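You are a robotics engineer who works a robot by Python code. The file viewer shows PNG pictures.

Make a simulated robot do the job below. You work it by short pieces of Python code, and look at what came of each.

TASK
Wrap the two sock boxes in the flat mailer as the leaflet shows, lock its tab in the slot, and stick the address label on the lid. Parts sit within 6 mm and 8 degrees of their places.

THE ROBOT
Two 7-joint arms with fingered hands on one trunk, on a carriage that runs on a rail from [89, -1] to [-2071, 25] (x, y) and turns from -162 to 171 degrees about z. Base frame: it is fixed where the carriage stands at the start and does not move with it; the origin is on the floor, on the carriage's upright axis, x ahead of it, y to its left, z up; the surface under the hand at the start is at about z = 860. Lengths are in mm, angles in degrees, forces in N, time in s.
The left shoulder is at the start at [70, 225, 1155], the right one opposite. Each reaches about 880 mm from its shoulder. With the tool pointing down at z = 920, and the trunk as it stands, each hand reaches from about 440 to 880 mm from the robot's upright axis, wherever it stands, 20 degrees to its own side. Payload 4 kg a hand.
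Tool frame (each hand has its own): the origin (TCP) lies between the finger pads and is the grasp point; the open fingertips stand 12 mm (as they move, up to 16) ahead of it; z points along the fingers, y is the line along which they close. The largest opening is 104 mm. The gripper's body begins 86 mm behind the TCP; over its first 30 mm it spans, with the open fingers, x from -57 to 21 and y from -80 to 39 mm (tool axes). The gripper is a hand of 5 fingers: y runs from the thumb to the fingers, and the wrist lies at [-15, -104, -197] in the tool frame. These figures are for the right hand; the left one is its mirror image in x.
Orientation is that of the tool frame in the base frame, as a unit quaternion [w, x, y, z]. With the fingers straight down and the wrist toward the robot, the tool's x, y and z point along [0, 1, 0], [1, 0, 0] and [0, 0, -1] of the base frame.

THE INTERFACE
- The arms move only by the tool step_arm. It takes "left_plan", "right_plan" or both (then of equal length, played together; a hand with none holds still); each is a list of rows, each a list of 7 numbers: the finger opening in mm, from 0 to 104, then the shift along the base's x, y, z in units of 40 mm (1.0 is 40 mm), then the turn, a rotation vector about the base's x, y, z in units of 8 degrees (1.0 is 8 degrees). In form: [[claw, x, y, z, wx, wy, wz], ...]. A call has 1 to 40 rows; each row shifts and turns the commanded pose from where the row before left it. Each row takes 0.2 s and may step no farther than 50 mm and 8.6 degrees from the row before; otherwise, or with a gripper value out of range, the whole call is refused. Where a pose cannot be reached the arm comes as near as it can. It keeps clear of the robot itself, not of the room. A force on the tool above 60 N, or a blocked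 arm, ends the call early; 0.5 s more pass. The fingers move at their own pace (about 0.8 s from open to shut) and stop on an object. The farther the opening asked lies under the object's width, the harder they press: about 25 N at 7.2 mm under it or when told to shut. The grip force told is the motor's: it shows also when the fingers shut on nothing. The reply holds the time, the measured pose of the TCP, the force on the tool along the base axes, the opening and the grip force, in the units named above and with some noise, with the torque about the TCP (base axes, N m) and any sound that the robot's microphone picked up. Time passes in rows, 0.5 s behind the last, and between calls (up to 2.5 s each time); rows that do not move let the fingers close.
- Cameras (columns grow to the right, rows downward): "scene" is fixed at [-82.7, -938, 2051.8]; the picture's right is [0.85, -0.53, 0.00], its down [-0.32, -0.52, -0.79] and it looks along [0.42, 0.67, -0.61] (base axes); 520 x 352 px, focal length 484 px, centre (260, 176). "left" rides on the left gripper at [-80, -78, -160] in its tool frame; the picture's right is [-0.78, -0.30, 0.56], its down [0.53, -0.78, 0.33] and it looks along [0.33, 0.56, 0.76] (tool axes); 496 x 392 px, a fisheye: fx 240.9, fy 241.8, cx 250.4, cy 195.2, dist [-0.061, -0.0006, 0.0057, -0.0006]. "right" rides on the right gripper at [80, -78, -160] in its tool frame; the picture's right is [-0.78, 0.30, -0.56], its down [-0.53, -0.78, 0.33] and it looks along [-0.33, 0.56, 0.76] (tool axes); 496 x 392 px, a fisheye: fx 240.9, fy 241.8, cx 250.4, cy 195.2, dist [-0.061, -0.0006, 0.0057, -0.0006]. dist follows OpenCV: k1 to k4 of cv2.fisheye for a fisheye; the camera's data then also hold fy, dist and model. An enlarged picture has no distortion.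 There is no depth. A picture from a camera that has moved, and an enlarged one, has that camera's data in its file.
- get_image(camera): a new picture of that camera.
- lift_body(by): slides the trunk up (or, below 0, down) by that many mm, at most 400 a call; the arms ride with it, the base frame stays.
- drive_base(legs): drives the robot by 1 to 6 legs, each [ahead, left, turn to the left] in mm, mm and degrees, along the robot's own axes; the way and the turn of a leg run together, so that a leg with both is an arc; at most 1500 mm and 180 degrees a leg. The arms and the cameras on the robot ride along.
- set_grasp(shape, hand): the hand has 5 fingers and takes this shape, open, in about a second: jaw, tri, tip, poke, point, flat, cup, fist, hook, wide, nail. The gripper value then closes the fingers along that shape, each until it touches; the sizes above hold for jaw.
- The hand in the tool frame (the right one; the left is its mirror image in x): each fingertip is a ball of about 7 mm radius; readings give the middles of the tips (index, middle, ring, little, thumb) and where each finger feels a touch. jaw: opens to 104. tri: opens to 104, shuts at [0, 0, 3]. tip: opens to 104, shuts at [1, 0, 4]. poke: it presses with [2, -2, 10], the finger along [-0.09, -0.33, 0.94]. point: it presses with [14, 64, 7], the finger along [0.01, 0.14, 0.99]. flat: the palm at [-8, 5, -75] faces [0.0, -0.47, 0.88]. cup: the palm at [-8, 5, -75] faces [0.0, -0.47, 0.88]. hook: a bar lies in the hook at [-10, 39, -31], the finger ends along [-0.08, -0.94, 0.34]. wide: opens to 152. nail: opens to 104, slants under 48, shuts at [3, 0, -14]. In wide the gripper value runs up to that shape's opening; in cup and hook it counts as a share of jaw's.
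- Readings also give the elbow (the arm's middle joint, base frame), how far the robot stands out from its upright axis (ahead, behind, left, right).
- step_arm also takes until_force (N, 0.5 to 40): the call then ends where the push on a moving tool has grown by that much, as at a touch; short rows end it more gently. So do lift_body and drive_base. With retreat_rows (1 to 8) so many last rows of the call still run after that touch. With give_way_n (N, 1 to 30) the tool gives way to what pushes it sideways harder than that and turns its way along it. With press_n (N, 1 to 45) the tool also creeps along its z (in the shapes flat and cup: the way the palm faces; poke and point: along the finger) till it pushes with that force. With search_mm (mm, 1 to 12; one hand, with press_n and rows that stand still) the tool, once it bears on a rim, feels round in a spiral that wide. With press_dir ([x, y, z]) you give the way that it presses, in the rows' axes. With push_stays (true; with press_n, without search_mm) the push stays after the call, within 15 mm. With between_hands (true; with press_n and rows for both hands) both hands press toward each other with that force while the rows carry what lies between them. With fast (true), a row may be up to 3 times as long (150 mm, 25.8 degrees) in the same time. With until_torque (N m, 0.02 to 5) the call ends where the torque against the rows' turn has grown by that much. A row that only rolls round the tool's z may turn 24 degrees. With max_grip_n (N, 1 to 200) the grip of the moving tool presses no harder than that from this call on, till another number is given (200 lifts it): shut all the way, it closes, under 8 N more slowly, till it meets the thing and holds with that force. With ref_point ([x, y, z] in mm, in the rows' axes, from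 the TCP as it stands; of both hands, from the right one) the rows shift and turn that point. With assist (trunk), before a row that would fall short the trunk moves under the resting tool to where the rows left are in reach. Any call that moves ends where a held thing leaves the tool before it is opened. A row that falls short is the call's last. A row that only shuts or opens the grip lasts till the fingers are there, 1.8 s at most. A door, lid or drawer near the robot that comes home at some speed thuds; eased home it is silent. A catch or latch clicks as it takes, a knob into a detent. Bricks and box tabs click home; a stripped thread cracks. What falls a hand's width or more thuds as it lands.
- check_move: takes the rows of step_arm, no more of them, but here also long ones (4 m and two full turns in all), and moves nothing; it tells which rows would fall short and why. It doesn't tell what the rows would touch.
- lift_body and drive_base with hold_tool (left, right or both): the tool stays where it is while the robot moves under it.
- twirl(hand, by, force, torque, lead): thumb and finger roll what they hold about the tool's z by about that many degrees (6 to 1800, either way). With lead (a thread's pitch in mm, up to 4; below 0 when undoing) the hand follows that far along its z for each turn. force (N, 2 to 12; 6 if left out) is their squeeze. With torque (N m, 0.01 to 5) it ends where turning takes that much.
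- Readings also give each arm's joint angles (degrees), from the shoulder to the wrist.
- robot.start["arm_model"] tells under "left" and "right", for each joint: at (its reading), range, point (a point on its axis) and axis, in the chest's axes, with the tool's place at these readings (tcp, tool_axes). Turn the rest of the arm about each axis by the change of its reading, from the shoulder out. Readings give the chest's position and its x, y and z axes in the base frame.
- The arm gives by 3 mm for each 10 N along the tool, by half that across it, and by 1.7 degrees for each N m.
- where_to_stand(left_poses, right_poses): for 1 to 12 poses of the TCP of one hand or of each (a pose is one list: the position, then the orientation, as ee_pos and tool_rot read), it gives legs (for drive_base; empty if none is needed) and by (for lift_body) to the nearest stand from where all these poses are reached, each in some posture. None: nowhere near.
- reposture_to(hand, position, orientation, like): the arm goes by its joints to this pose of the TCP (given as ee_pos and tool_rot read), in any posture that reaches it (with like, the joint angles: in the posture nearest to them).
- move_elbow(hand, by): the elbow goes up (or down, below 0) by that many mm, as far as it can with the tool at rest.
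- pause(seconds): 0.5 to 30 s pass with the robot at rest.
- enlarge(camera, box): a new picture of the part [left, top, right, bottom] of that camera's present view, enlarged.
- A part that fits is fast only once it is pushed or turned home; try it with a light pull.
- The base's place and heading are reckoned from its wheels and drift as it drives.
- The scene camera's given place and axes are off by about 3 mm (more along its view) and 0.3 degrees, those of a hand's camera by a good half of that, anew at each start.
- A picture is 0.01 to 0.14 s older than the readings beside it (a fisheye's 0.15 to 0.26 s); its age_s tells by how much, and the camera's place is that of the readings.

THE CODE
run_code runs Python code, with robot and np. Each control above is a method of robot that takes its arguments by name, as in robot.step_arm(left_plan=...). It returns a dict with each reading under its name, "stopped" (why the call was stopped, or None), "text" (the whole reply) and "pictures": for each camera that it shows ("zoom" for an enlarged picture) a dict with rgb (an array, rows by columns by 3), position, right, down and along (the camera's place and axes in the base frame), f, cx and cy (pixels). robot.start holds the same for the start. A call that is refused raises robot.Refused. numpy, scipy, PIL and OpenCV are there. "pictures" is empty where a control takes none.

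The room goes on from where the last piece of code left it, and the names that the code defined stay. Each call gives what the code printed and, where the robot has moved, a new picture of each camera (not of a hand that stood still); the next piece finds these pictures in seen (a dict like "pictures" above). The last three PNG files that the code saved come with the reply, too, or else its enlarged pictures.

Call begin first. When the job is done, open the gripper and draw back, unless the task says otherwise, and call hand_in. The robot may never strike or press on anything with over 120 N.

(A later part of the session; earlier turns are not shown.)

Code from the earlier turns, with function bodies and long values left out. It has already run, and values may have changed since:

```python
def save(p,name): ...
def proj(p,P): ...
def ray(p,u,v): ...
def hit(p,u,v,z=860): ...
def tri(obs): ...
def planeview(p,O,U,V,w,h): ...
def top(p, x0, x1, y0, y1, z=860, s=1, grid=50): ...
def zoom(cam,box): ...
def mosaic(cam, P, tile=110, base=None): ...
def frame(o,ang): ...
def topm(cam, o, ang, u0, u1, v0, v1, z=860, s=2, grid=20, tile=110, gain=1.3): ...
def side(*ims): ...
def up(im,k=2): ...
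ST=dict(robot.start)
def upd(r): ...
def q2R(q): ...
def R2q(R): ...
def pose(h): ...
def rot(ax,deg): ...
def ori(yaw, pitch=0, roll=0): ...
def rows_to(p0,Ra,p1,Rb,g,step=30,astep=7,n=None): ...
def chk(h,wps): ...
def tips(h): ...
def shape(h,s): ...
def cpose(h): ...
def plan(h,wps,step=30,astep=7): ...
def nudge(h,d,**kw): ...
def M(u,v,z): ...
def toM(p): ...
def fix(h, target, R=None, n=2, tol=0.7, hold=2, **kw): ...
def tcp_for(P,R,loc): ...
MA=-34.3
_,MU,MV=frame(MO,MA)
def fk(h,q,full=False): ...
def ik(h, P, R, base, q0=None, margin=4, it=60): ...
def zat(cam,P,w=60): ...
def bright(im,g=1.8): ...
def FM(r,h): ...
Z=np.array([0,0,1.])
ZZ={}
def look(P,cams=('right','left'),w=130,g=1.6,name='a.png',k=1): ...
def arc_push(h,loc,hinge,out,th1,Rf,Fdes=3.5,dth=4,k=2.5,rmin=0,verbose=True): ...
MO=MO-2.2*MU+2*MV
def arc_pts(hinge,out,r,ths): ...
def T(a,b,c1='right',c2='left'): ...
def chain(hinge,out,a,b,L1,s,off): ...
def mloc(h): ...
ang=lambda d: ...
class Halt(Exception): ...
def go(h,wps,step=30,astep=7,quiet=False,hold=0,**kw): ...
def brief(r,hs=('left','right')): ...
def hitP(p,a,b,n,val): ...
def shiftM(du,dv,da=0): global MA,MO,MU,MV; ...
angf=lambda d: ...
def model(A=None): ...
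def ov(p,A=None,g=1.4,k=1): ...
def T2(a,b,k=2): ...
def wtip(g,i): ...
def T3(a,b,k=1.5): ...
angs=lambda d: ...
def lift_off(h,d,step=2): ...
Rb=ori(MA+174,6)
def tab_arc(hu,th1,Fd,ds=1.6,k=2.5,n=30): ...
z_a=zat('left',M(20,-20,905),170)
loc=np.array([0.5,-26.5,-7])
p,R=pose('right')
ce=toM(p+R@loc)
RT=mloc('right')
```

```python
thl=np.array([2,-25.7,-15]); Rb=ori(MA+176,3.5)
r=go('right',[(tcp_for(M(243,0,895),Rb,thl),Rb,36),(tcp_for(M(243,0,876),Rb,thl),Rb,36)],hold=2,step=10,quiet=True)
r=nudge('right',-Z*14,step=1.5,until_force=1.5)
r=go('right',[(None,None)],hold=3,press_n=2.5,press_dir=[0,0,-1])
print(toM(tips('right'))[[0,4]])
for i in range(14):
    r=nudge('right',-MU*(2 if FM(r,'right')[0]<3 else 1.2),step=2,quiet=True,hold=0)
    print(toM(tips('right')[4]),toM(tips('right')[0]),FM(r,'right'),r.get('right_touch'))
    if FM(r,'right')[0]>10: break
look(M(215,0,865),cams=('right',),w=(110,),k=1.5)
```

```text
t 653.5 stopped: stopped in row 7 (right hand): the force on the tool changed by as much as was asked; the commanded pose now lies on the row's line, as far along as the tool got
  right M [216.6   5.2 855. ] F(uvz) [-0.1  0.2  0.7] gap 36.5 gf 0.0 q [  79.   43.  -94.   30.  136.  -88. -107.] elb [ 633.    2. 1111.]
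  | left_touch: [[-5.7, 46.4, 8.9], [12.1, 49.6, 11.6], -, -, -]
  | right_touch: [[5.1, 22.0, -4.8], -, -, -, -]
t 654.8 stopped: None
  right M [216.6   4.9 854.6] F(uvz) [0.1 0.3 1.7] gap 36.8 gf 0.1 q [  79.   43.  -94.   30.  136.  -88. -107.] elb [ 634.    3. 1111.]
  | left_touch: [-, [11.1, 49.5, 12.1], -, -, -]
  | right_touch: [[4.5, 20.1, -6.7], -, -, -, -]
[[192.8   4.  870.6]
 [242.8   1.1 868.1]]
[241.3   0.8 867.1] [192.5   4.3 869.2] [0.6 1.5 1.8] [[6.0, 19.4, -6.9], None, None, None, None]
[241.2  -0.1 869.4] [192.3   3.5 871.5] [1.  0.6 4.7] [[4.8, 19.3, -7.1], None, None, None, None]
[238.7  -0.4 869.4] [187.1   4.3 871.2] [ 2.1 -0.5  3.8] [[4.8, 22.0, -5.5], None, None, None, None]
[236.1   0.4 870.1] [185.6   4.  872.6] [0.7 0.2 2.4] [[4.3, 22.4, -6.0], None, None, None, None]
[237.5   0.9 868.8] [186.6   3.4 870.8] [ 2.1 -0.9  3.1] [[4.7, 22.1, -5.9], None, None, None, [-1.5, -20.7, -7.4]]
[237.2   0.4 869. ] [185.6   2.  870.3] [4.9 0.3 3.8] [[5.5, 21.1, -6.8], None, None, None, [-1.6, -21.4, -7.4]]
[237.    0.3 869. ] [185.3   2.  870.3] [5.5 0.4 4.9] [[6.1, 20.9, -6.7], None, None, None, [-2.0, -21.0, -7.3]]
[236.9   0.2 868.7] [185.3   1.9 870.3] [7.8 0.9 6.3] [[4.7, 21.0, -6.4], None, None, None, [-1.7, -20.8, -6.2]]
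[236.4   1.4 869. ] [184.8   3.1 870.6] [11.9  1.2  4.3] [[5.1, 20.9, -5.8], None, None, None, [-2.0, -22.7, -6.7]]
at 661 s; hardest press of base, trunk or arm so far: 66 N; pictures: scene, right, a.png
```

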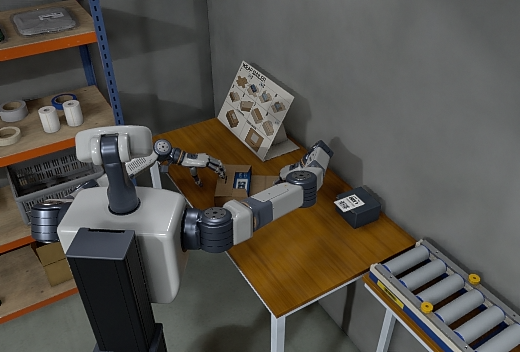

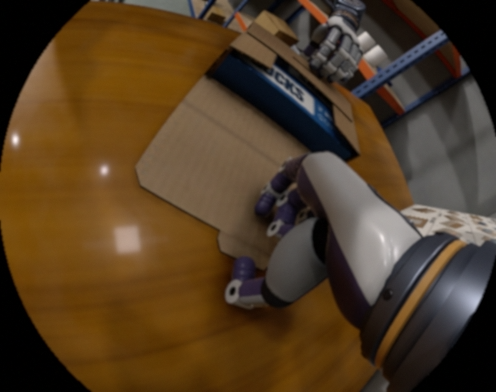

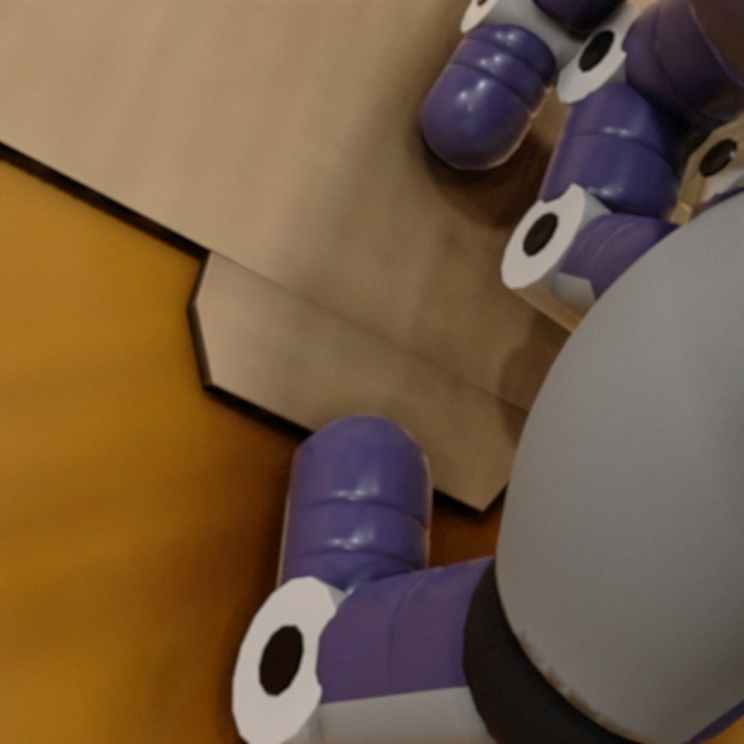

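```python
IXC=np.array([5,21,-6.5])
def tip_step(dp,du,dz=0):
    p,R=cpose('right'); c=p+R@IXC; R2=rot(MV,dp)@R   # about +v: the thumb side (+u) ...
    return go('right',[(c+MU*du+Z*dz-R2@IXC,R2)],step=3,astep=3,quiet=True)
p,R=pose('right'); print('thumb dz per +2deg',((rot(MV,2)@R-R)@(thl-IXC))[2])
for i in range(5):
    F=FM(ST,'right') if 0 else np.array(ST['right_wrist_force'])@np.array([MU,MV,Z]).T
    r=tip_step(-2,float(np.clip((F[0]-12)/2.7*0.5,-1.2,1)))
    t=toM(tips('right')); print(t[4],t[0],FM(r,'right'),r.get('right_touch'))
    if not r.get('right_touch') or not r['right_touch'][4] or FM(r,'right')[0]>15: break
look(M(215,0,865),cams=('right',),w=(110,),k=1.5)
```

```text
thumb dz per +2deg -1.652417657828981
[232.8  -1.4 868.1] [182.    0.9 869.3] [9.3 2.1 4.6] [[4.7, 21.0, -8.3], None, None, None, [-1.8, -22.5, -7.6]]
[233.1  -0.8 872.1] [181.8   1.7 870.3] [11.5  1.6  5.4] [[5.5, 22.1, -7.8], None, None, None, [-2.1, -21.1, -6.9]]
[233.4  -1.6 872.9] [182.3   2.  869.5] [11.5  0.1  6.4] [[5.4, 22.0, -5.3], None, None, None, [-1.3, -20.6, -7.0]]
[232.6  -1.5 874.3] [181.7   2.3 869.2] [11.3 -1.7  5.7] [[4.7, 20.5, -5.9], None, None, None, [-0.8, -20.9, -6.7]]
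[219.7  -1.3 878. ] [174.6   3.  869.8] [ 1.4 -0.8  4.6] [[4.5, 20.6, -6.1], None, None, None, None]
at 664 s; hardest press of base, trunk or arm so far: 66 N; pictures: scene, right, a.png
```

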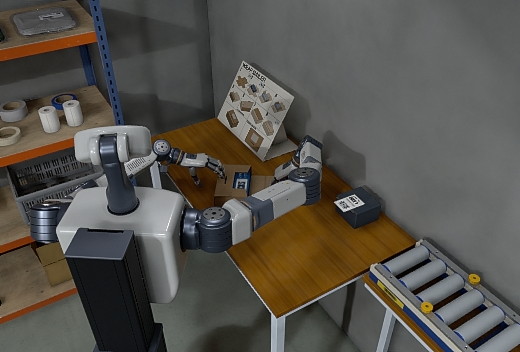

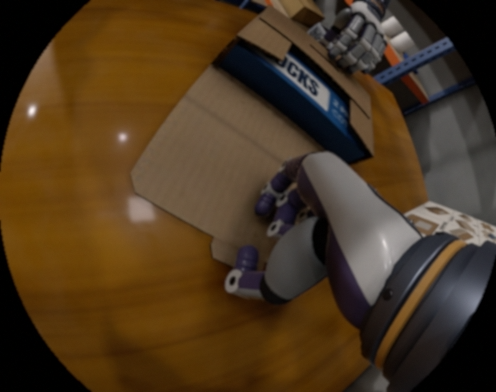

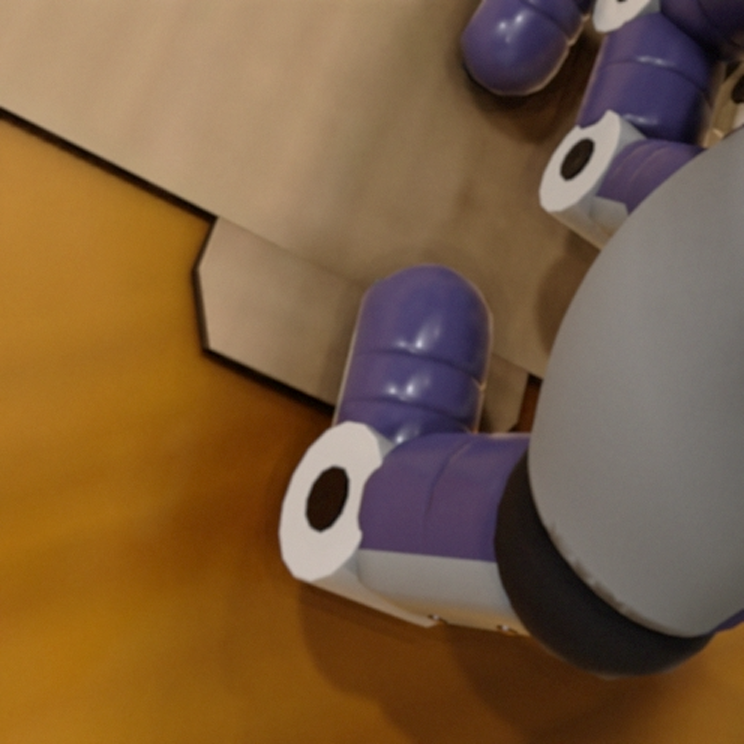

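```python
r=lift_off('right',Z*20,step=4)
thl=np.array([1,-32.3,-14.3]); Rb=ori(MA+176,6)
r=go('right',[(M(215,20,925),Rb,48)],step=10,hold=3)
save(topm('right',MO[:2],MA,50,260,-120,120,z=863,s=4,grid=10),'a.png')
save(topm('right',MO[:2],MA,-80,70,-120,120,z=915,s=4,grid=10,tile=80),'b.png')
print(toM(tips('left'))[[0,1]],ST['left_wrist_force'])
chk('right',[(tcp_for(M(232,38,868),Rb,thl),Rb),(tcp_for(M(180,38,950),Rb,thl),Rb)])
```

```text
t 666.8 stopped: None
  right M [202.9   3.6 877.2] F(uvz) [0.6 0.3 0.1] gap 36.8 gf 0.1 q [ 85.  48. -97.  49. 125. -80. -94.] elb [ 644.  -26. 1138.]
  | left_touch: [[-6.5, 46.3, 9.0], [10.9, 51.4, 11.3], -, -, -]
t 668.8 stopped: None
  right M [215.   19.  923.4] F(uvz) [ 0.3 -0.1  0.3] gap 48.2 gf 0.0 q [  84.   40.  -90.   24.  133.  -96. -104.] elb [ 630.   21. 1136.]
  | left_touch: [[-5.7, 45.7, 9.5], [10.5, 49.9, 12.7], -, -, -]
[[-44.3  10.3 921.4]
 [-45.5  27.2 922.5]] [-3.2, 2.6, 20.3]
right hand would fall short: row 2 (row 2: joint 4 at its end (1 is at the shoulder); short by 37.0 mm and 0.0 degrees; another posture of the arm reaches the last pose; with assist the robot looks for a place from which the rows are in reach)
right fingertips at the last pose, as now bent (base frame): [[720.0, 334.0, 955.0], [756.0, 318.0, 985.0], [769.0, 328.0, 992.0], [777.0, 336.0, 998.0], [770.0, 295.0, 949.0]]
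at 669 s; hardest press of base, trunk or arm so far: 66 N; pictures: scene, right, a.png, b.png
```

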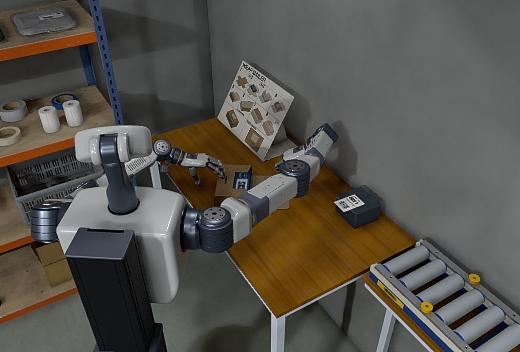

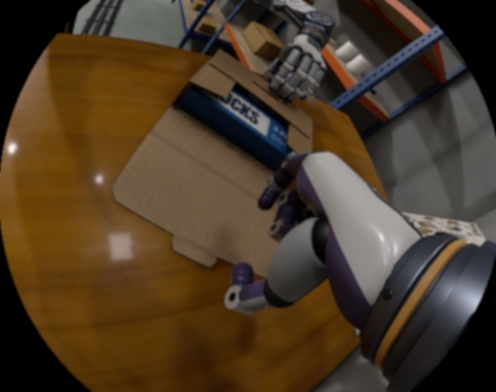

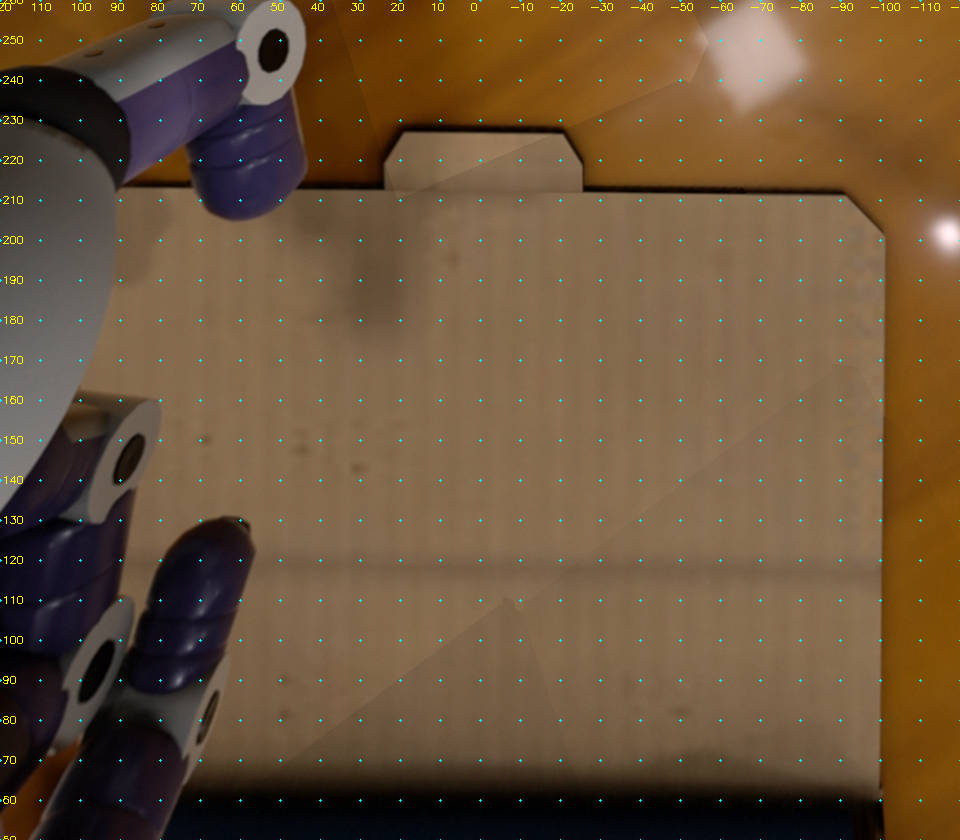

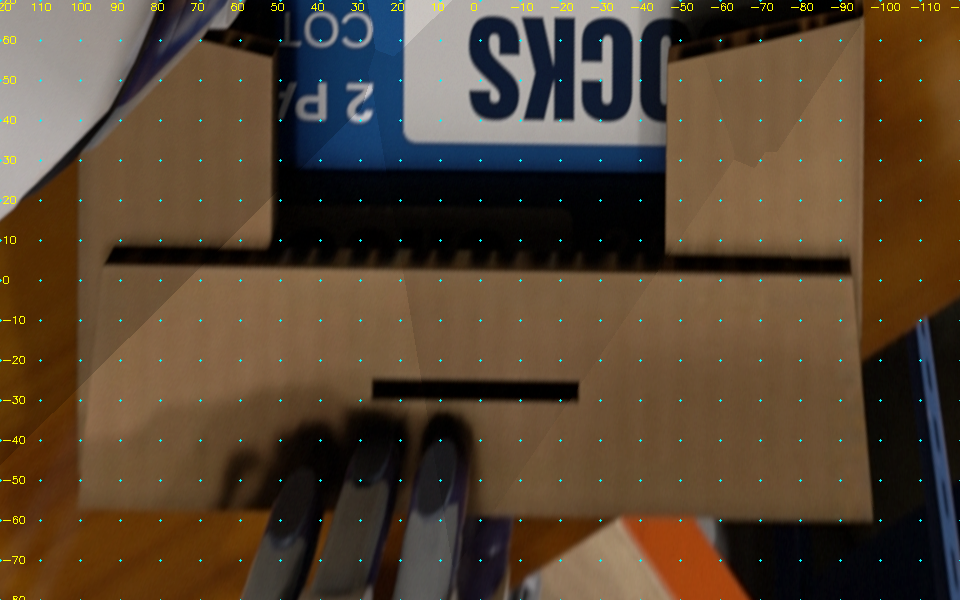

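```python
Rb=ori(MA+158,6)
for P in (M(230,42,868),M(215,42,900),M(185,42,940)):
    q,e,pts=ik('right',tcp_for(P,Rb,thl),Rb,(84,-2,53.8,ST['chest position'][2]),q0=ST['right_joint angles'],margin=3); print(q.round(),round(e,1))
chk('right',[(tcp_for(M(232,42,900),Rb,thl),Rb),(tcp_for(M(232,42,868),Rb,thl),Rb),(tcp_for(M(205,42,910),Rb,thl),Rb),(tcp_for(M(180,42,945),Rb,thl),Rb)])
```

```text
[ 78.  41. -88.  29. 135. -76. -92.] 0.0
[ 81.  45. -89.  39. 134. -74. -86.] 0.0
[ 85.  47. -90.  49. 132. -72. -78.] 0.2
every row is in reach
right fingertips at the last pose, as now bent (base frame): [[737.0, 350.0, 950.0], [766.0, 324.0, 980.0], [782.0, 330.0, 987.0], [792.0, 335.0, 993.0], [772.0, 298.0, 944.0]]
at 669 s; hardest press of base, trunk or arm so far: 66 N; pictures: scene
```

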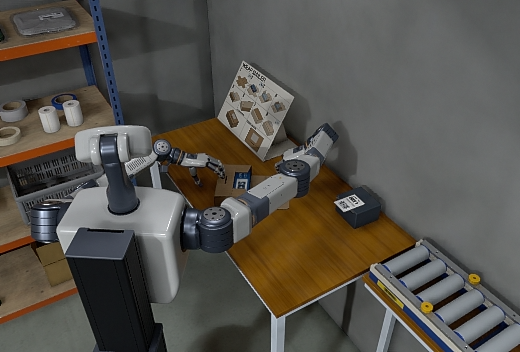

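```python
Rb=ori(MA+176,6)@rot('y',-13)
chk('right',[(tcp_for(M(232,40,900),Rb,thl),Rb),(tcp_for(M(232,40,868),Rb,thl),Rb),(tcp_for(M(205,40,910),Rb,thl),Rb),(tcp_for(M(180,40,945),Rb,thl),Rb)])
r=go('right',[(tcp_for(M(230,40,895),Rb,thl),Rb,48),(tcp_for(M(230,40,877),Rb,thl),Rb,48)],hold=2,step=10,astep=4,quiet=True)
r=nudge('right',-Z*14,step=1.5,until_force=1.5)
r=go('right',[(None,None)],hold=3,press_n=2,press_dir=[0,0,-1])
print(toM(tips('right'))[[0,4]])
for i in range(14):
    r=nudge('right',-MU*(2 if FM(r,'right')[0]<5 else 1.5),step=2,quiet=True,hold=0)
    print(toM(tips('right')[4]),FM(r,'right'),r.get('right_touch'))
    if FM(r,'right')[0]>10.5: break
look(M(213,40,865),cams=('right',),w=(110,),k=1.5)
```

```text
every row is in reach
right fingertips at the last pose, as now bent (base frame): [[721.0, 335.0, 950.0], [753.0, 313.0, 981.0], [764.0, 322.0, 992.0], [772.0, 328.0, 1000.0], [770.0, 296.0, 944.0]]
t 673.1 stopped: stopped in row 8 (right hand): the force on the tool changed by as much as was asked; the commanded pose now lies on the row's line, as far along as the tool got
  right M [198.4  47.3 858.5] F(uvz) [ 1.   0.1 -0.2] gap 48.1 gf 0.0 q [  76.   45.  -87.   37.  136.  -76. -111.] elb [ 636.  -17. 1106.]
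  | left_touch: [[-5.9, 45.8, 9.7], [11.4, 50.0, 11.7], -, -, -]
t 674.0 stopped: None
  right M [198.5  46.9 858.1] F(uvz) [0.1 0.4 1.7] gap 48.1 gf 0.1 q [  76.   46.  -87.   38.  135.  -76. -111.] elb [ 635.  -14. 1104.]
  | left_touch: [[-5.8, 46.2, 10.0], [11.3, 50.3, 12.6], -, -, -]
  | right_touch: [-, -, -, -, [5.8, -28.4, -6.8]]
[[168.5  45.3 874.1]
 [230.7  40.4 868.7]]
[228.3  38.6 867.6] [0.3 0.7 2.1] [None, None, None, None, [5.9, -29.9, -6.4]]
[225.9  38.6 868.5] [ 0.7 -0.6  3. ] [None, None, None, None, [6.2, -29.4, -6.9]]
[224.3  38.7 868.3] [ 0.6 -0.7  1.5] [None, None, None, None, [6.0, -28.6, -7.8]]
[222.6  39.1 867.6] [-0.6 -0.8  2.5] [None, None, None, None, [5.2, -28.8, -6.7]]
[220.3  38.7 867.7] [0.4 0.6 2.4] [None, None, None, None, [4.9, -28.2, -7.3]]
[219.8  38.1 868.2] [2.1 0.3 2.9] [None, None, None, None, [4.6, -27.8, -8.3]]
[220.3  38.3 867.6] [ 3.2 -0.4  3.6] [None, None, None, None, [3.4, -27.5, -8.7]]
[220.2  39.7 868.1] [7.6 0.6 5. ] [None, None, None, None, [3.0, -28.0, -8.5]]
[220.3  39.6 867.9] [8.8 0.6 3.9] [None, None, None, None, [3.2, -27.8, -8.1]]
[219.6  37.7 867.9] [11.3  0.9  4.2] [None, None, None, None, [3.5, -28.0, -8.2]]
at 680 s; hardest press of base, trunk or arm so far: 66 N; pictures: scene, right, a.png
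```

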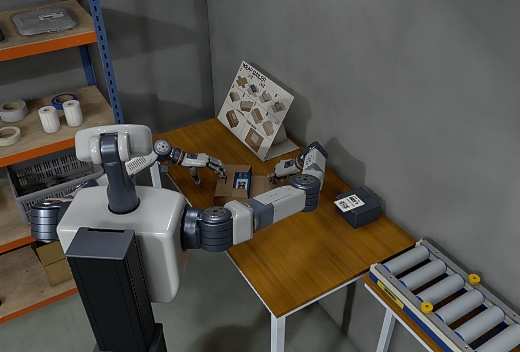

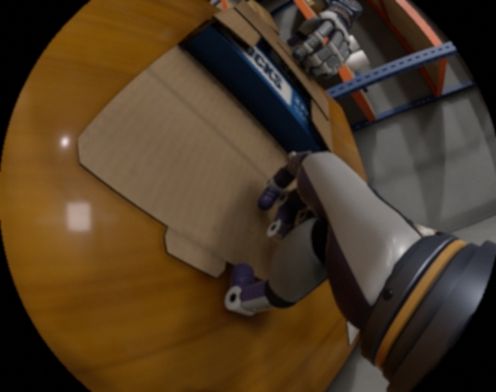

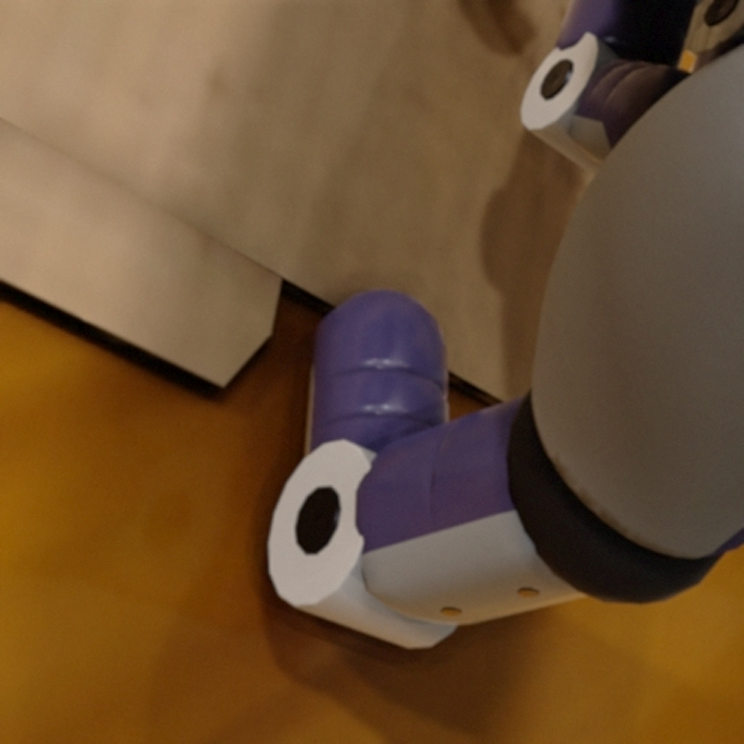

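```python
loc=np.array([3,-27,-7.5]); p,R=pose('right'); ce=toM(p+R@loc); print(ce)
arc_push('right',loc,M(ce[0]-95,ce[1],861.5),MU,56,lambda th: Rb,Fdes=12,dth=4,k=1.8,rmin=85)
look(M(185,20,920),cams=('right','left'),w=(170,90),k=1.5)
print(toM(tips('left'))[[0,1]],ST['left_wrist_force'])
```

```text
[213.5  38.3 861.6]
th 0.0 r 95.0 Fr 11.3 Ft 4.2 [[3.5, -28.0, -8.2]]
th 0.7 r 95.6 Fr 11.6 Ft 0.5 [[4.9, -28.5, -7.5]]
th 2.0 r 96.1 Fr 12.4 Ft -0.4 [[3.5, -27.4, -6.8]]
th 4.0 r 94.8 Fr 13.3 Ft -1.5 [[3.8, -27.0, -6.4]]
th 8.8 r 95.9 Fr 13.0 Ft -0.7 [[5.1, -27.4, -6.8]]
th 13.1 r 95.8 Fr 12.5 Ft -0.6 [[6.0, -26.9, -6.9]]
th 17.3 r 96.7 Fr 10.2 Ft -3.0 [[6.1, -28.0, -6.9]]
th 21.7 r 95.2 Fr 13.1 Ft -2.7 [[6.1, -28.2, -6.9]]
th 26.2 r 95.9 Fr 14.2 Ft -2.9 [[7.3, -28.2, -7.3]]
th 28.9 r 98.0 Fr 15.4 Ft -4.5 [[6.5, -27.6, -8.1]]
th 33.6 r 98.1 Fr 13.3 Ft -4.6 [[6.9, -26.8, -7.8]]
th 37.6 r 97.8 Fr 11.7 Ft -4.1 [[8.2, -26.5, -6.5]]
th 41.7 r 98.1 Fr 12.7 Ft -4.3 [[6.0, -28.0, -7.1]]
th 47.4 r 98.1 Fr 10.1 Ft -3.5 [[6.9, -27.2, -7.7]]
th 51.4 r 96.8 Fr 8.5 Ft -2.2 [[7.3, -27.3, -7.5]]
th 55.8 r 95.9 Fr 8.0 Ft -3.1 [[7.3, -26.9, -7.3]]
[[-43.    9.6 922. ]
 [-43.6  26.2 921.9]] [-1.9, 2.3, 19.4]
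at 693 s; hardest press of base, trunk or arm so far: 66 N; pictures: scene, right, a.png
```

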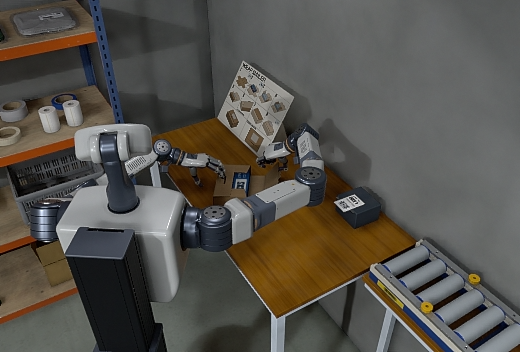

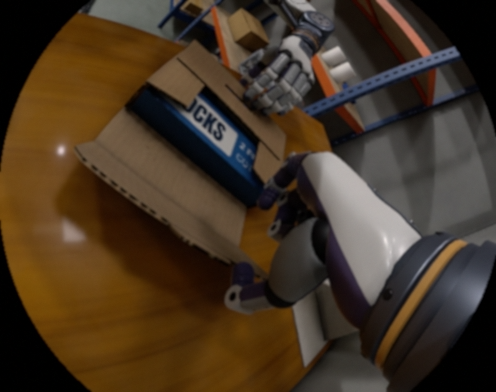

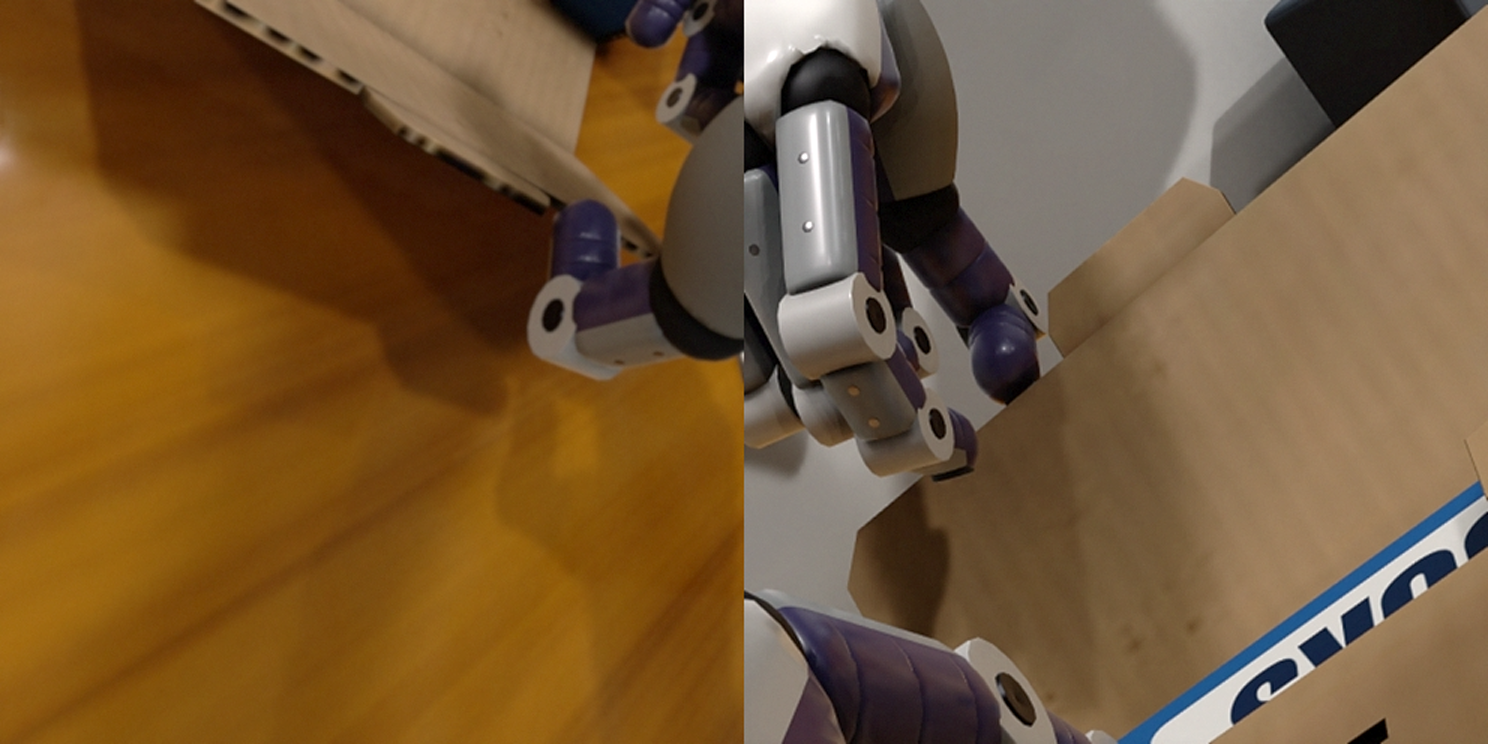

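```python
hgb=M(118.5,38,861.5)
r=go('right',[(tcp_for(c,Rb,loc),Rb) for c in arc_pts(hgb,MU,96,[50,43])+arc_pts(hgb,MU,100,[35])+arc_pts(hgb,MU,108,[28])+[M(235,38,915)]],step=5,hold=1)
Rb=ori(MA+176,4)@rot('y',-5)
r=go('right',[(tcp_for(M(240,5,925),Rb,thl),Rb)],step=8,hold=3)
look(M(205,-20,900),cams=('right','left'),w=(170,90),k=1.5)
```

```text
t 696.5 stopped: None
  right M [198.   45.2 911.1] F(uvz) [-0.5 -0.2 -0.4] gap 47.4 gf 0.1 q [  80.   48.  -84.   42.  132.  -79. -105.] elb [ 640.  -29. 1130.]
  | left_touch: [[-5.6, 46.0, 8.8], [10.4, 49.9, 12.5], -, -, -]
t 698.2 stopped: None
  right M [209.    8.6 913.2] F(uvz) [-0.1  0.4 -0.4] gap 47.4 gf 0.2 q [  83.   50.  -89.   45.  131.  -84. -100.] elb [ 645.  -37. 1137.]
  | left_touch: [[-6.0, 46.8, 10.6], [11.1, 50.3, 12.6], -, -, -]
at 698 s; hardest press of base, trunk or arm so far: 66 N; pictures: scene, right, a.png
```

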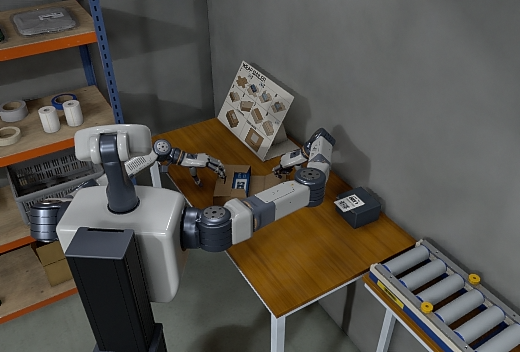

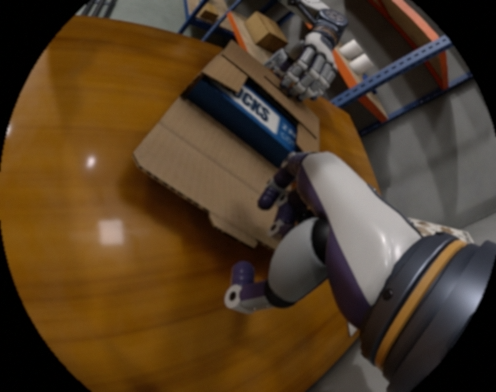

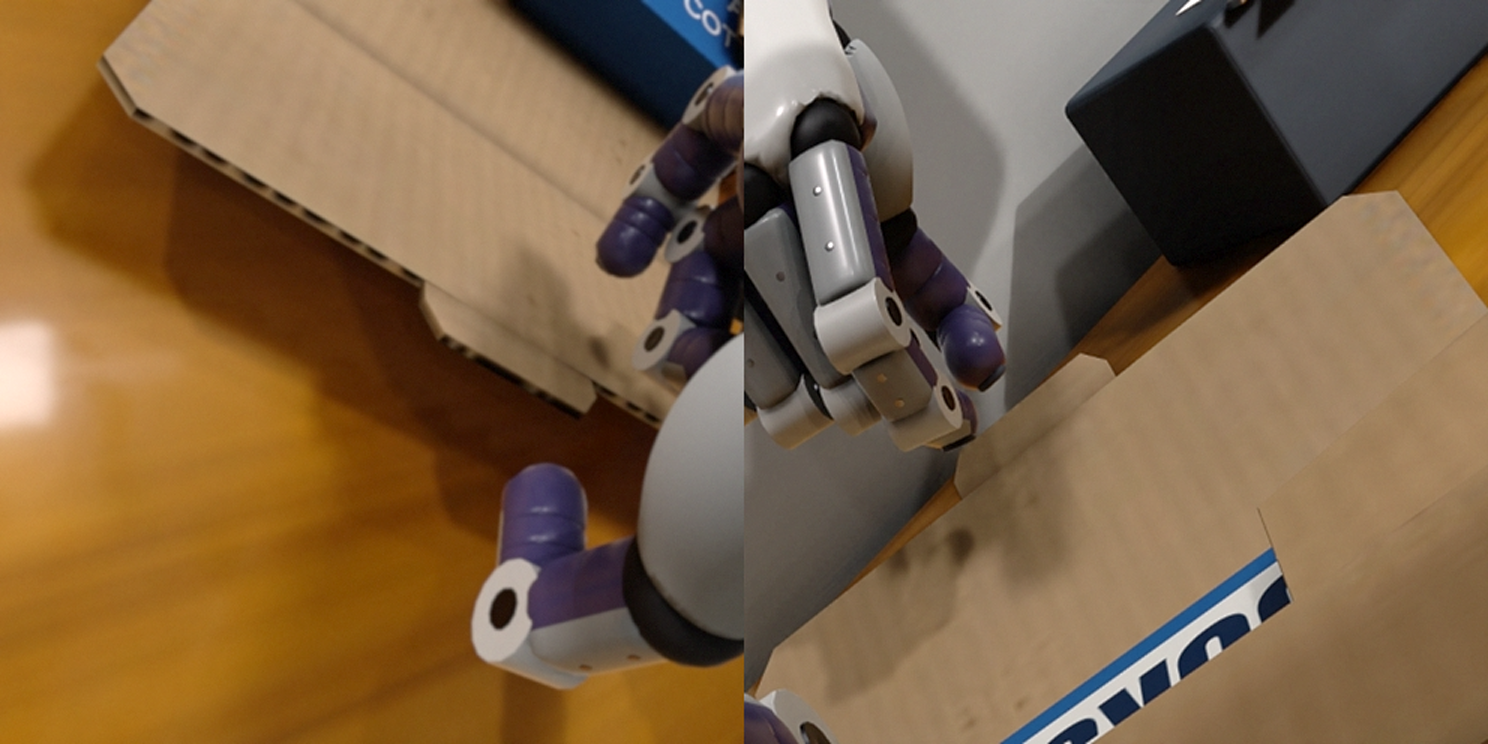

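```python
def T4(a,b,k=1.5):
    X,e=tri([(ZZ['right'],a[0]/k,a[1]/k),(ZZ['left'],b[0]/k-496,b[1]/k)]); return toM(X),np.array(e)
print('tab tip near',T4((445,334),(1080,354)),'tab root near',T4((424,281),(1114,376)),'root far',T4((593,379),(961,497)),'lid corner',T4((136,107),(1341,197)))
for nm,q,v in [('tip',(445,334),-20),('root',(424,281),-25),('corner',(136,107),-92)]: print(nm,hitP(ZZ['right'],q[0]/1.5,q[1]/1.5,MV,v))
```

```text
tab tip near (array([210.1, -22.5, 914.4]), array([1.6, 1.6])) tab root near (array([197.4, -27.5, 907.4]), array([1.2, 1.2])) root far (array([198.3,  21.8, 908.1]), array([1.6, 1.6])) lid corner (array([195.2, -93.4, 906.7]), array([1.1, 1.1]))
tip [208.9 -20.  912.8]
root [195.5 -25.  904.5]
corner [217.2 -92.  943.4]
at 698 s; hardest press of base, trunk or arm so far: 66 N; pictures: none, as the robot has not moved
```

```python
save(topm('right',MO[:2],MA,30,140,-120,60,z=863,s=5,grid=10),'a.png')
save(topm('right',MO[:2],MA,-80,70,-120,120,z=915,s=4,grid=10,tile=80),'b.png')
save(bright(zat('left',M(-35,0,915),70),2.0),'c.png')
```

```text
at 698 s; hardest press of base, trunk or arm so far: 66 N; pictures: a.png, b.png, c.png
```

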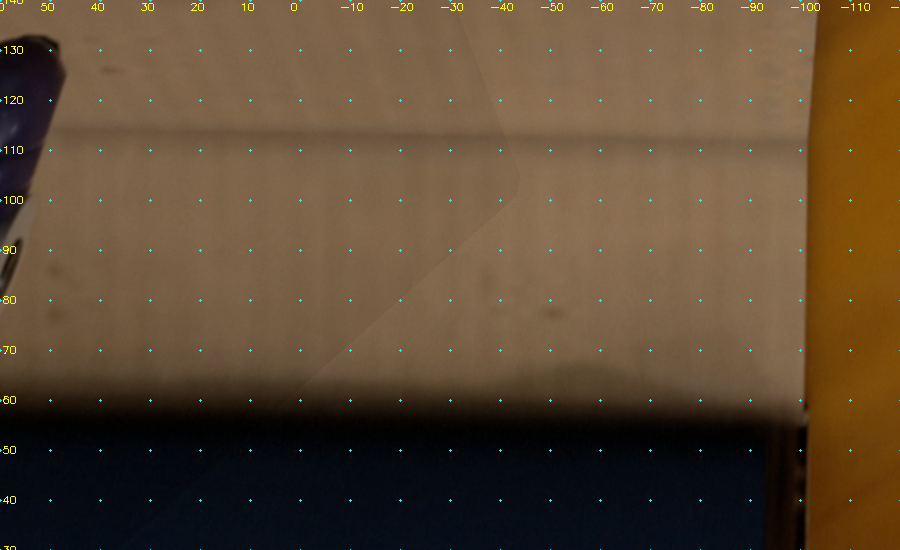

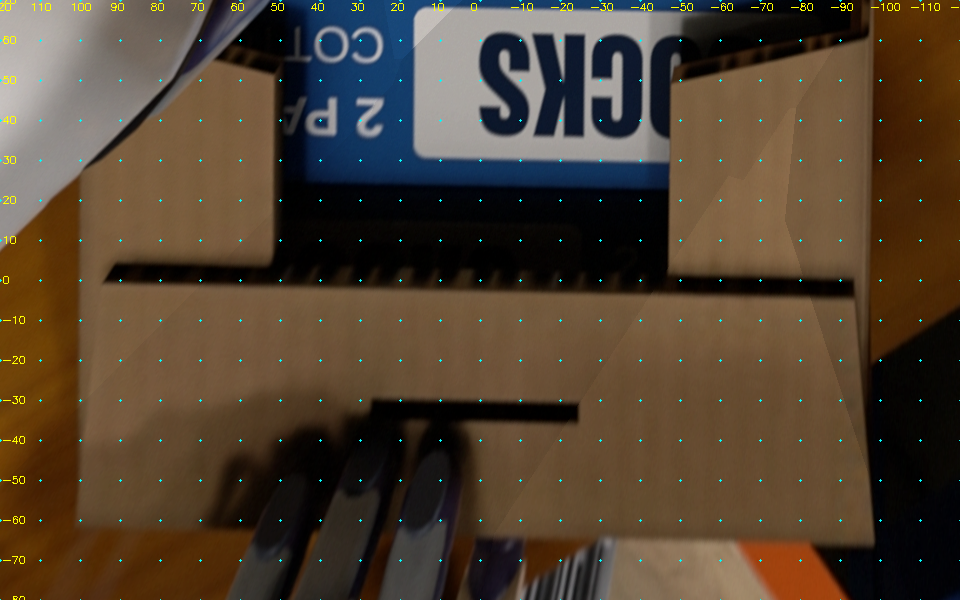

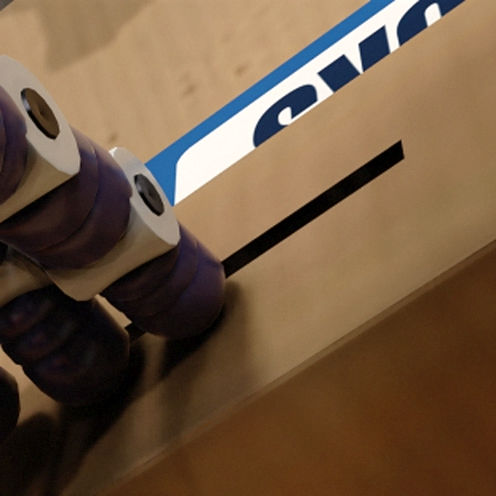

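```python
shiftM(-5,0,-0.5)
Rb=ori(MA+178,4)@rot('y',-5)
TH={48:np.array([1,-32.3,-14.3]),36:np.array([2,-25.7,-15]),20:np.array([2,-18,-15])}
r=go('right',[(tcp_for(M(236,0,903),Rb,TH[48]),Rb),(tcp_for(M(232,0,898),Rb,TH[48]),Rb),(tcp_for(M(217,0,900),Rb,TH[48]),Rb)],step=5,hold=1)
print(toM(tips('right'))[[0,1,4]])
for g in (36,20):
    r=go('right',[(tcp_for(M(217,0,900),Rb,TH[g]),Rb,g)],step=2,hold=2)
    print(toM(tips('right'))[[0,1,4]],mloc('right')[[0,4]])
look(M(205,0,900),cams=('right','left'),w=(110,60),k=1.5)
```

```text
t 700.9 stopped: None
  right M [185.3   2.3 888.6] F(uvz) [-0.7 -0.6 -0.3] gap 47.4 gf 0.0 q [ 79.  52. -89.  53. 131. -78. -98.] elb [ 644.  -53. 1128.]
  | left_touch: [[-5.7, 46.5, 9.1], [10.7, 51.3, 12.3], -, -, -]
[[155.    1.5 904.2]
 [192.6   6.8 935.9]
 [217.2  -0.6 901.3]]
t 702.5 stopped: None
  right M [191.2   1.6 888.6] F(uvz) [-0.  -0.2  0.1] gap 36.4 gf 0.2 q [  79.   52.  -88.   51.  131.  -79. -100.] elb [ 642.  -48. 1129.]
  | left_touch: [[-6.0, 46.5, 9.8], [10.8, 50.7, 11.6], -, -, -]
[[167.   -0.8 902.9]
 [198.6   5.9 935.9]
 [218.2  -2.2 901.7]] [[  2.2  25.1 -12.7]
 [  1.5 -26.  -15.3]]
t 704.3 stopped: None
  right M [200.    1.6 888.6] F(uvz) [2.  1.2 2.1] gap 14.1 gf 2.2 q [  79.   52.  -88.   49.  131.  -81. -101.] elb [ 643.  -46. 1130.]
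  | left_touch: [[-5.9, 46.0, 10.3], [10.9, 50.1, 12.7], -, -, -]
  | right_touch: [[7.8, 3.2, -11.2], -, -, -, [2.1, -13.0, -18.9]]
[[192.7  -2.9 906.2]
 [206.8   4.2 942.9]
 [218.4  -1.5 902.5]] [[  3.3   8.4 -17.4]
 [  1.1 -17.4 -15.4]]
at 705 s; hardest press of base, trunk or arm so far: 66 N; pictures: scene, right, a.png
```

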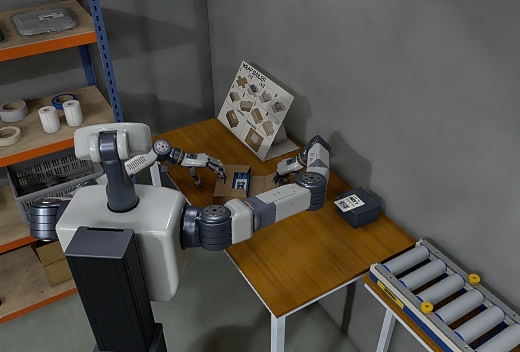

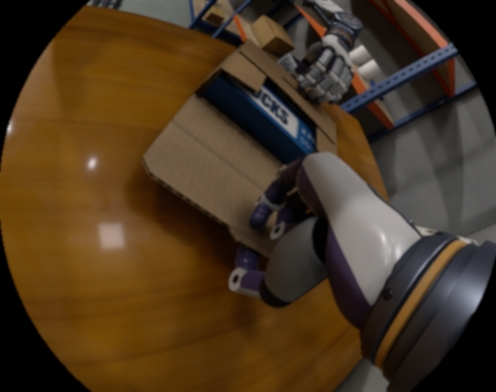

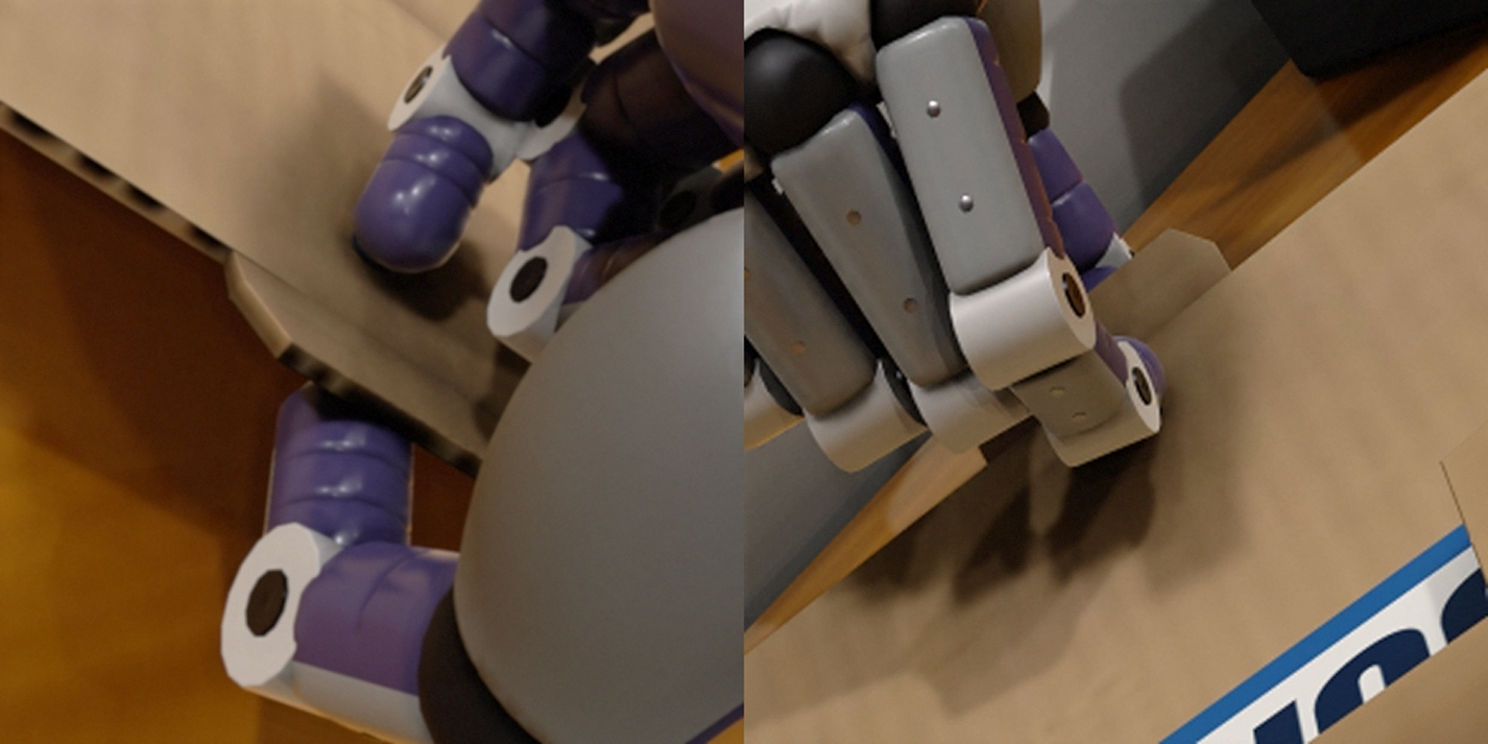

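```python
for du,dz in [(1.5,-5),(1.5,-5),(1.2,-5),(1,-5),(0.7,-5),(0.4,-4),(0,-2.5)]:
    r=nudge('right',MU*du+Z*dz,step=3,quiet=True)
    t=toM(tips('right')); print(t[4],t[0],FM(r,'right'),r['right_finger_gap'],r['right_finger_force'],r.get('right_touch'))
    if FM(r,'right')[2]>12: break
look(M(212,0,872),cams=('right','left'),w=(110,60),k=1.5)
```

```text
[221.5  -1.7 896.1] [188.4  -2.5 898.6] [0.9 0.1 2.5] 19.0 0.5 [[7.4, 7.6, -7.6], None, None, None, [2.2, -16.8, -20.1]]
[223.8  -1.5 891.5] [191.   -1.6 894.9] [ 1.  -0.6  2.8] 19.0 0.1 [[7.1, 7.8, -8.1], None, None, None, [2.8, -16.2, -18.9]]
[224.6  -0.7 885.2] [192.1  -0.3 889.2] [ 1.3 -0.5  3.1] 19.8 0.4 [[6.4, 7.2, -9.6], None, None, None, [2.2, -16.1, -19.2]]
[224.4  -1.9 881.5] [191.9  -1.5 885.5] [1.9 0.1 2.7] 19.6 0.7 [[6.9, 8.3, -9.7], None, None, None, [1.4, -16.9, -18.6]]
[227.7  -1.2 876.6] [193.8  -2.  882.4] [ 1.4 -1.1  3.4] 19.7 1.1 [[6.5, 7.7, -9.8], None, None, None, [2.4, -16.9, -17.7]]
[228.6  -2.4 871.6] [194.5  -1.4 877.8] [ 1.7 -0.9  4.1] 19.7 0.5 [[7.7, 7.0, -10.7], None, None, None, [1.9, -16.9, -18.4]]
[229.1  -3.7 869.7] [195.   -2.6 875.9] [ 0.8 -0.9  3.5] 19.7 1.0 [[7.5, 6.5, -11.0], None, None, None, [2.0, -16.9, -18.1]]
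at 710 s; hardest press of base, trunk or arm so far: 66 N; pictures: scene, right, a.png
```

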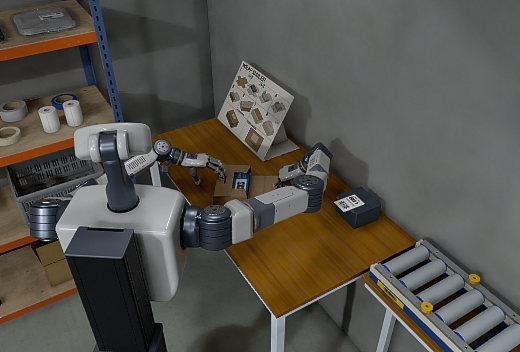

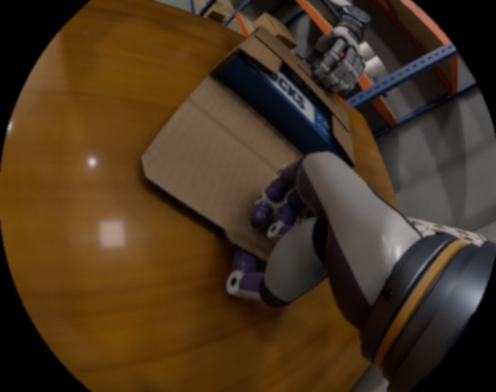

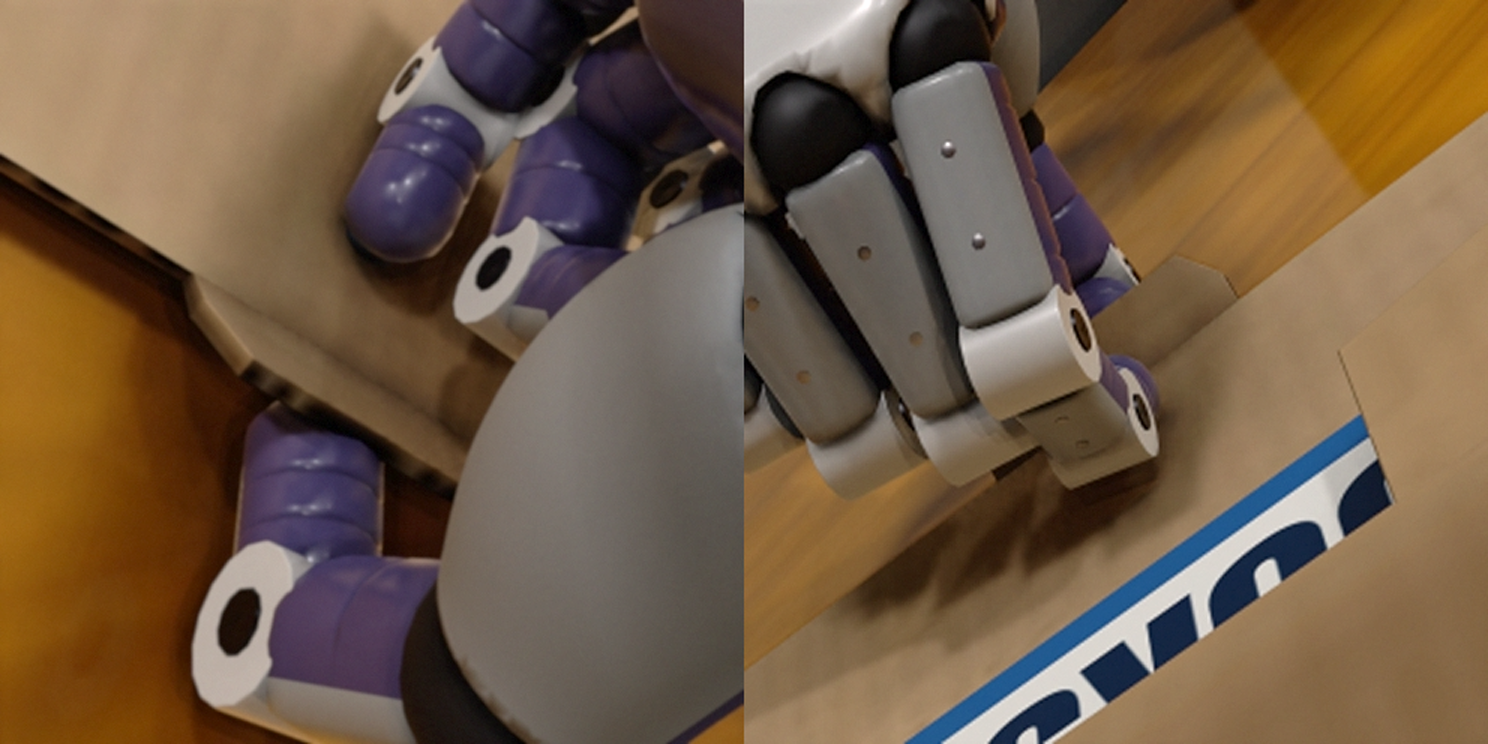

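```python
def thumb_to(P,pit,gain=1.0,mx=3.5):
    p,R=cpose('right'); tl_=mloc('right')[4]; e=(np.array(P)-tips('right')[4])*gain
    if np.linalg.norm(e)>mx: e*=mx/np.linalg.norm(e)
    R2=ori(MA+178,pit)@rot('y',-5)
    return go('right',[(p+R@tl_+e-R2@tl_,R2)],step=2,astep=2,quiet=True)
uc=214.5
for du,z,pit in [(12.5,870.5,0),(11.6,871,-4),(10,873,-8),(8.5,875,-11),(8.5,875,-12)]:
    r=thumb_to(M(uc+du,-1,z),pit)
    t=toM(tips('right')); print(t[4],t[0],FM(r,'right'),r['right_finger_gap'],r['right_finger_force'],r.get('right_touch'))
    if FM(r,'right')[2]>13 or FM(r,'right')[0]>10: break
look(M(212,0,872),cams=('right','left'),w=(110,60),k=1.5)
```

```text
[228.4  -2.2 869.8] [195.8  -2.2 873.6] [ 3.1 -5.7  4.7] 19.3 0.6 [[7.6, 14.5, -9.8], None, None, None, [2.6, -16.4, -16.4]]
[226.2  -0.3 869.3] [194.   -0.7 871.1] [ 3.6 -5.8  4.6] 19.0 1.0 [[6.1, 14.2, -10.1], None, None, None, [2.4, -16.1, -16.8]]
[223.7  -1.5 874.4] [192.9  -1.2 874.7] [ 6.6 -3.6  4.4] 18.4 0.4 [[7.0, 12.3, -9.8], None, None, None, [2.7, -15.0, -15.4]]
[224.5   0.2 875.6] [191.6   0.8 871.2] [ 4.1 -3.1  4.2] 17.9 0.7 [[2.2, 29.1, -11.9], None, None, None, [2.9, -15.0, -15.3]]
[222.4   0.2 874.6] [192.    1.2 871.4] [ 5.2 -0.2  5.8] 17.6 0.7 [[1.7, 28.2, -12.4], None, None, None, [2.9, -15.0, -14.5]]
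at 715 s; hardest press of base, trunk or arm so far: 66 N; pictures: scene, right, a.png
```

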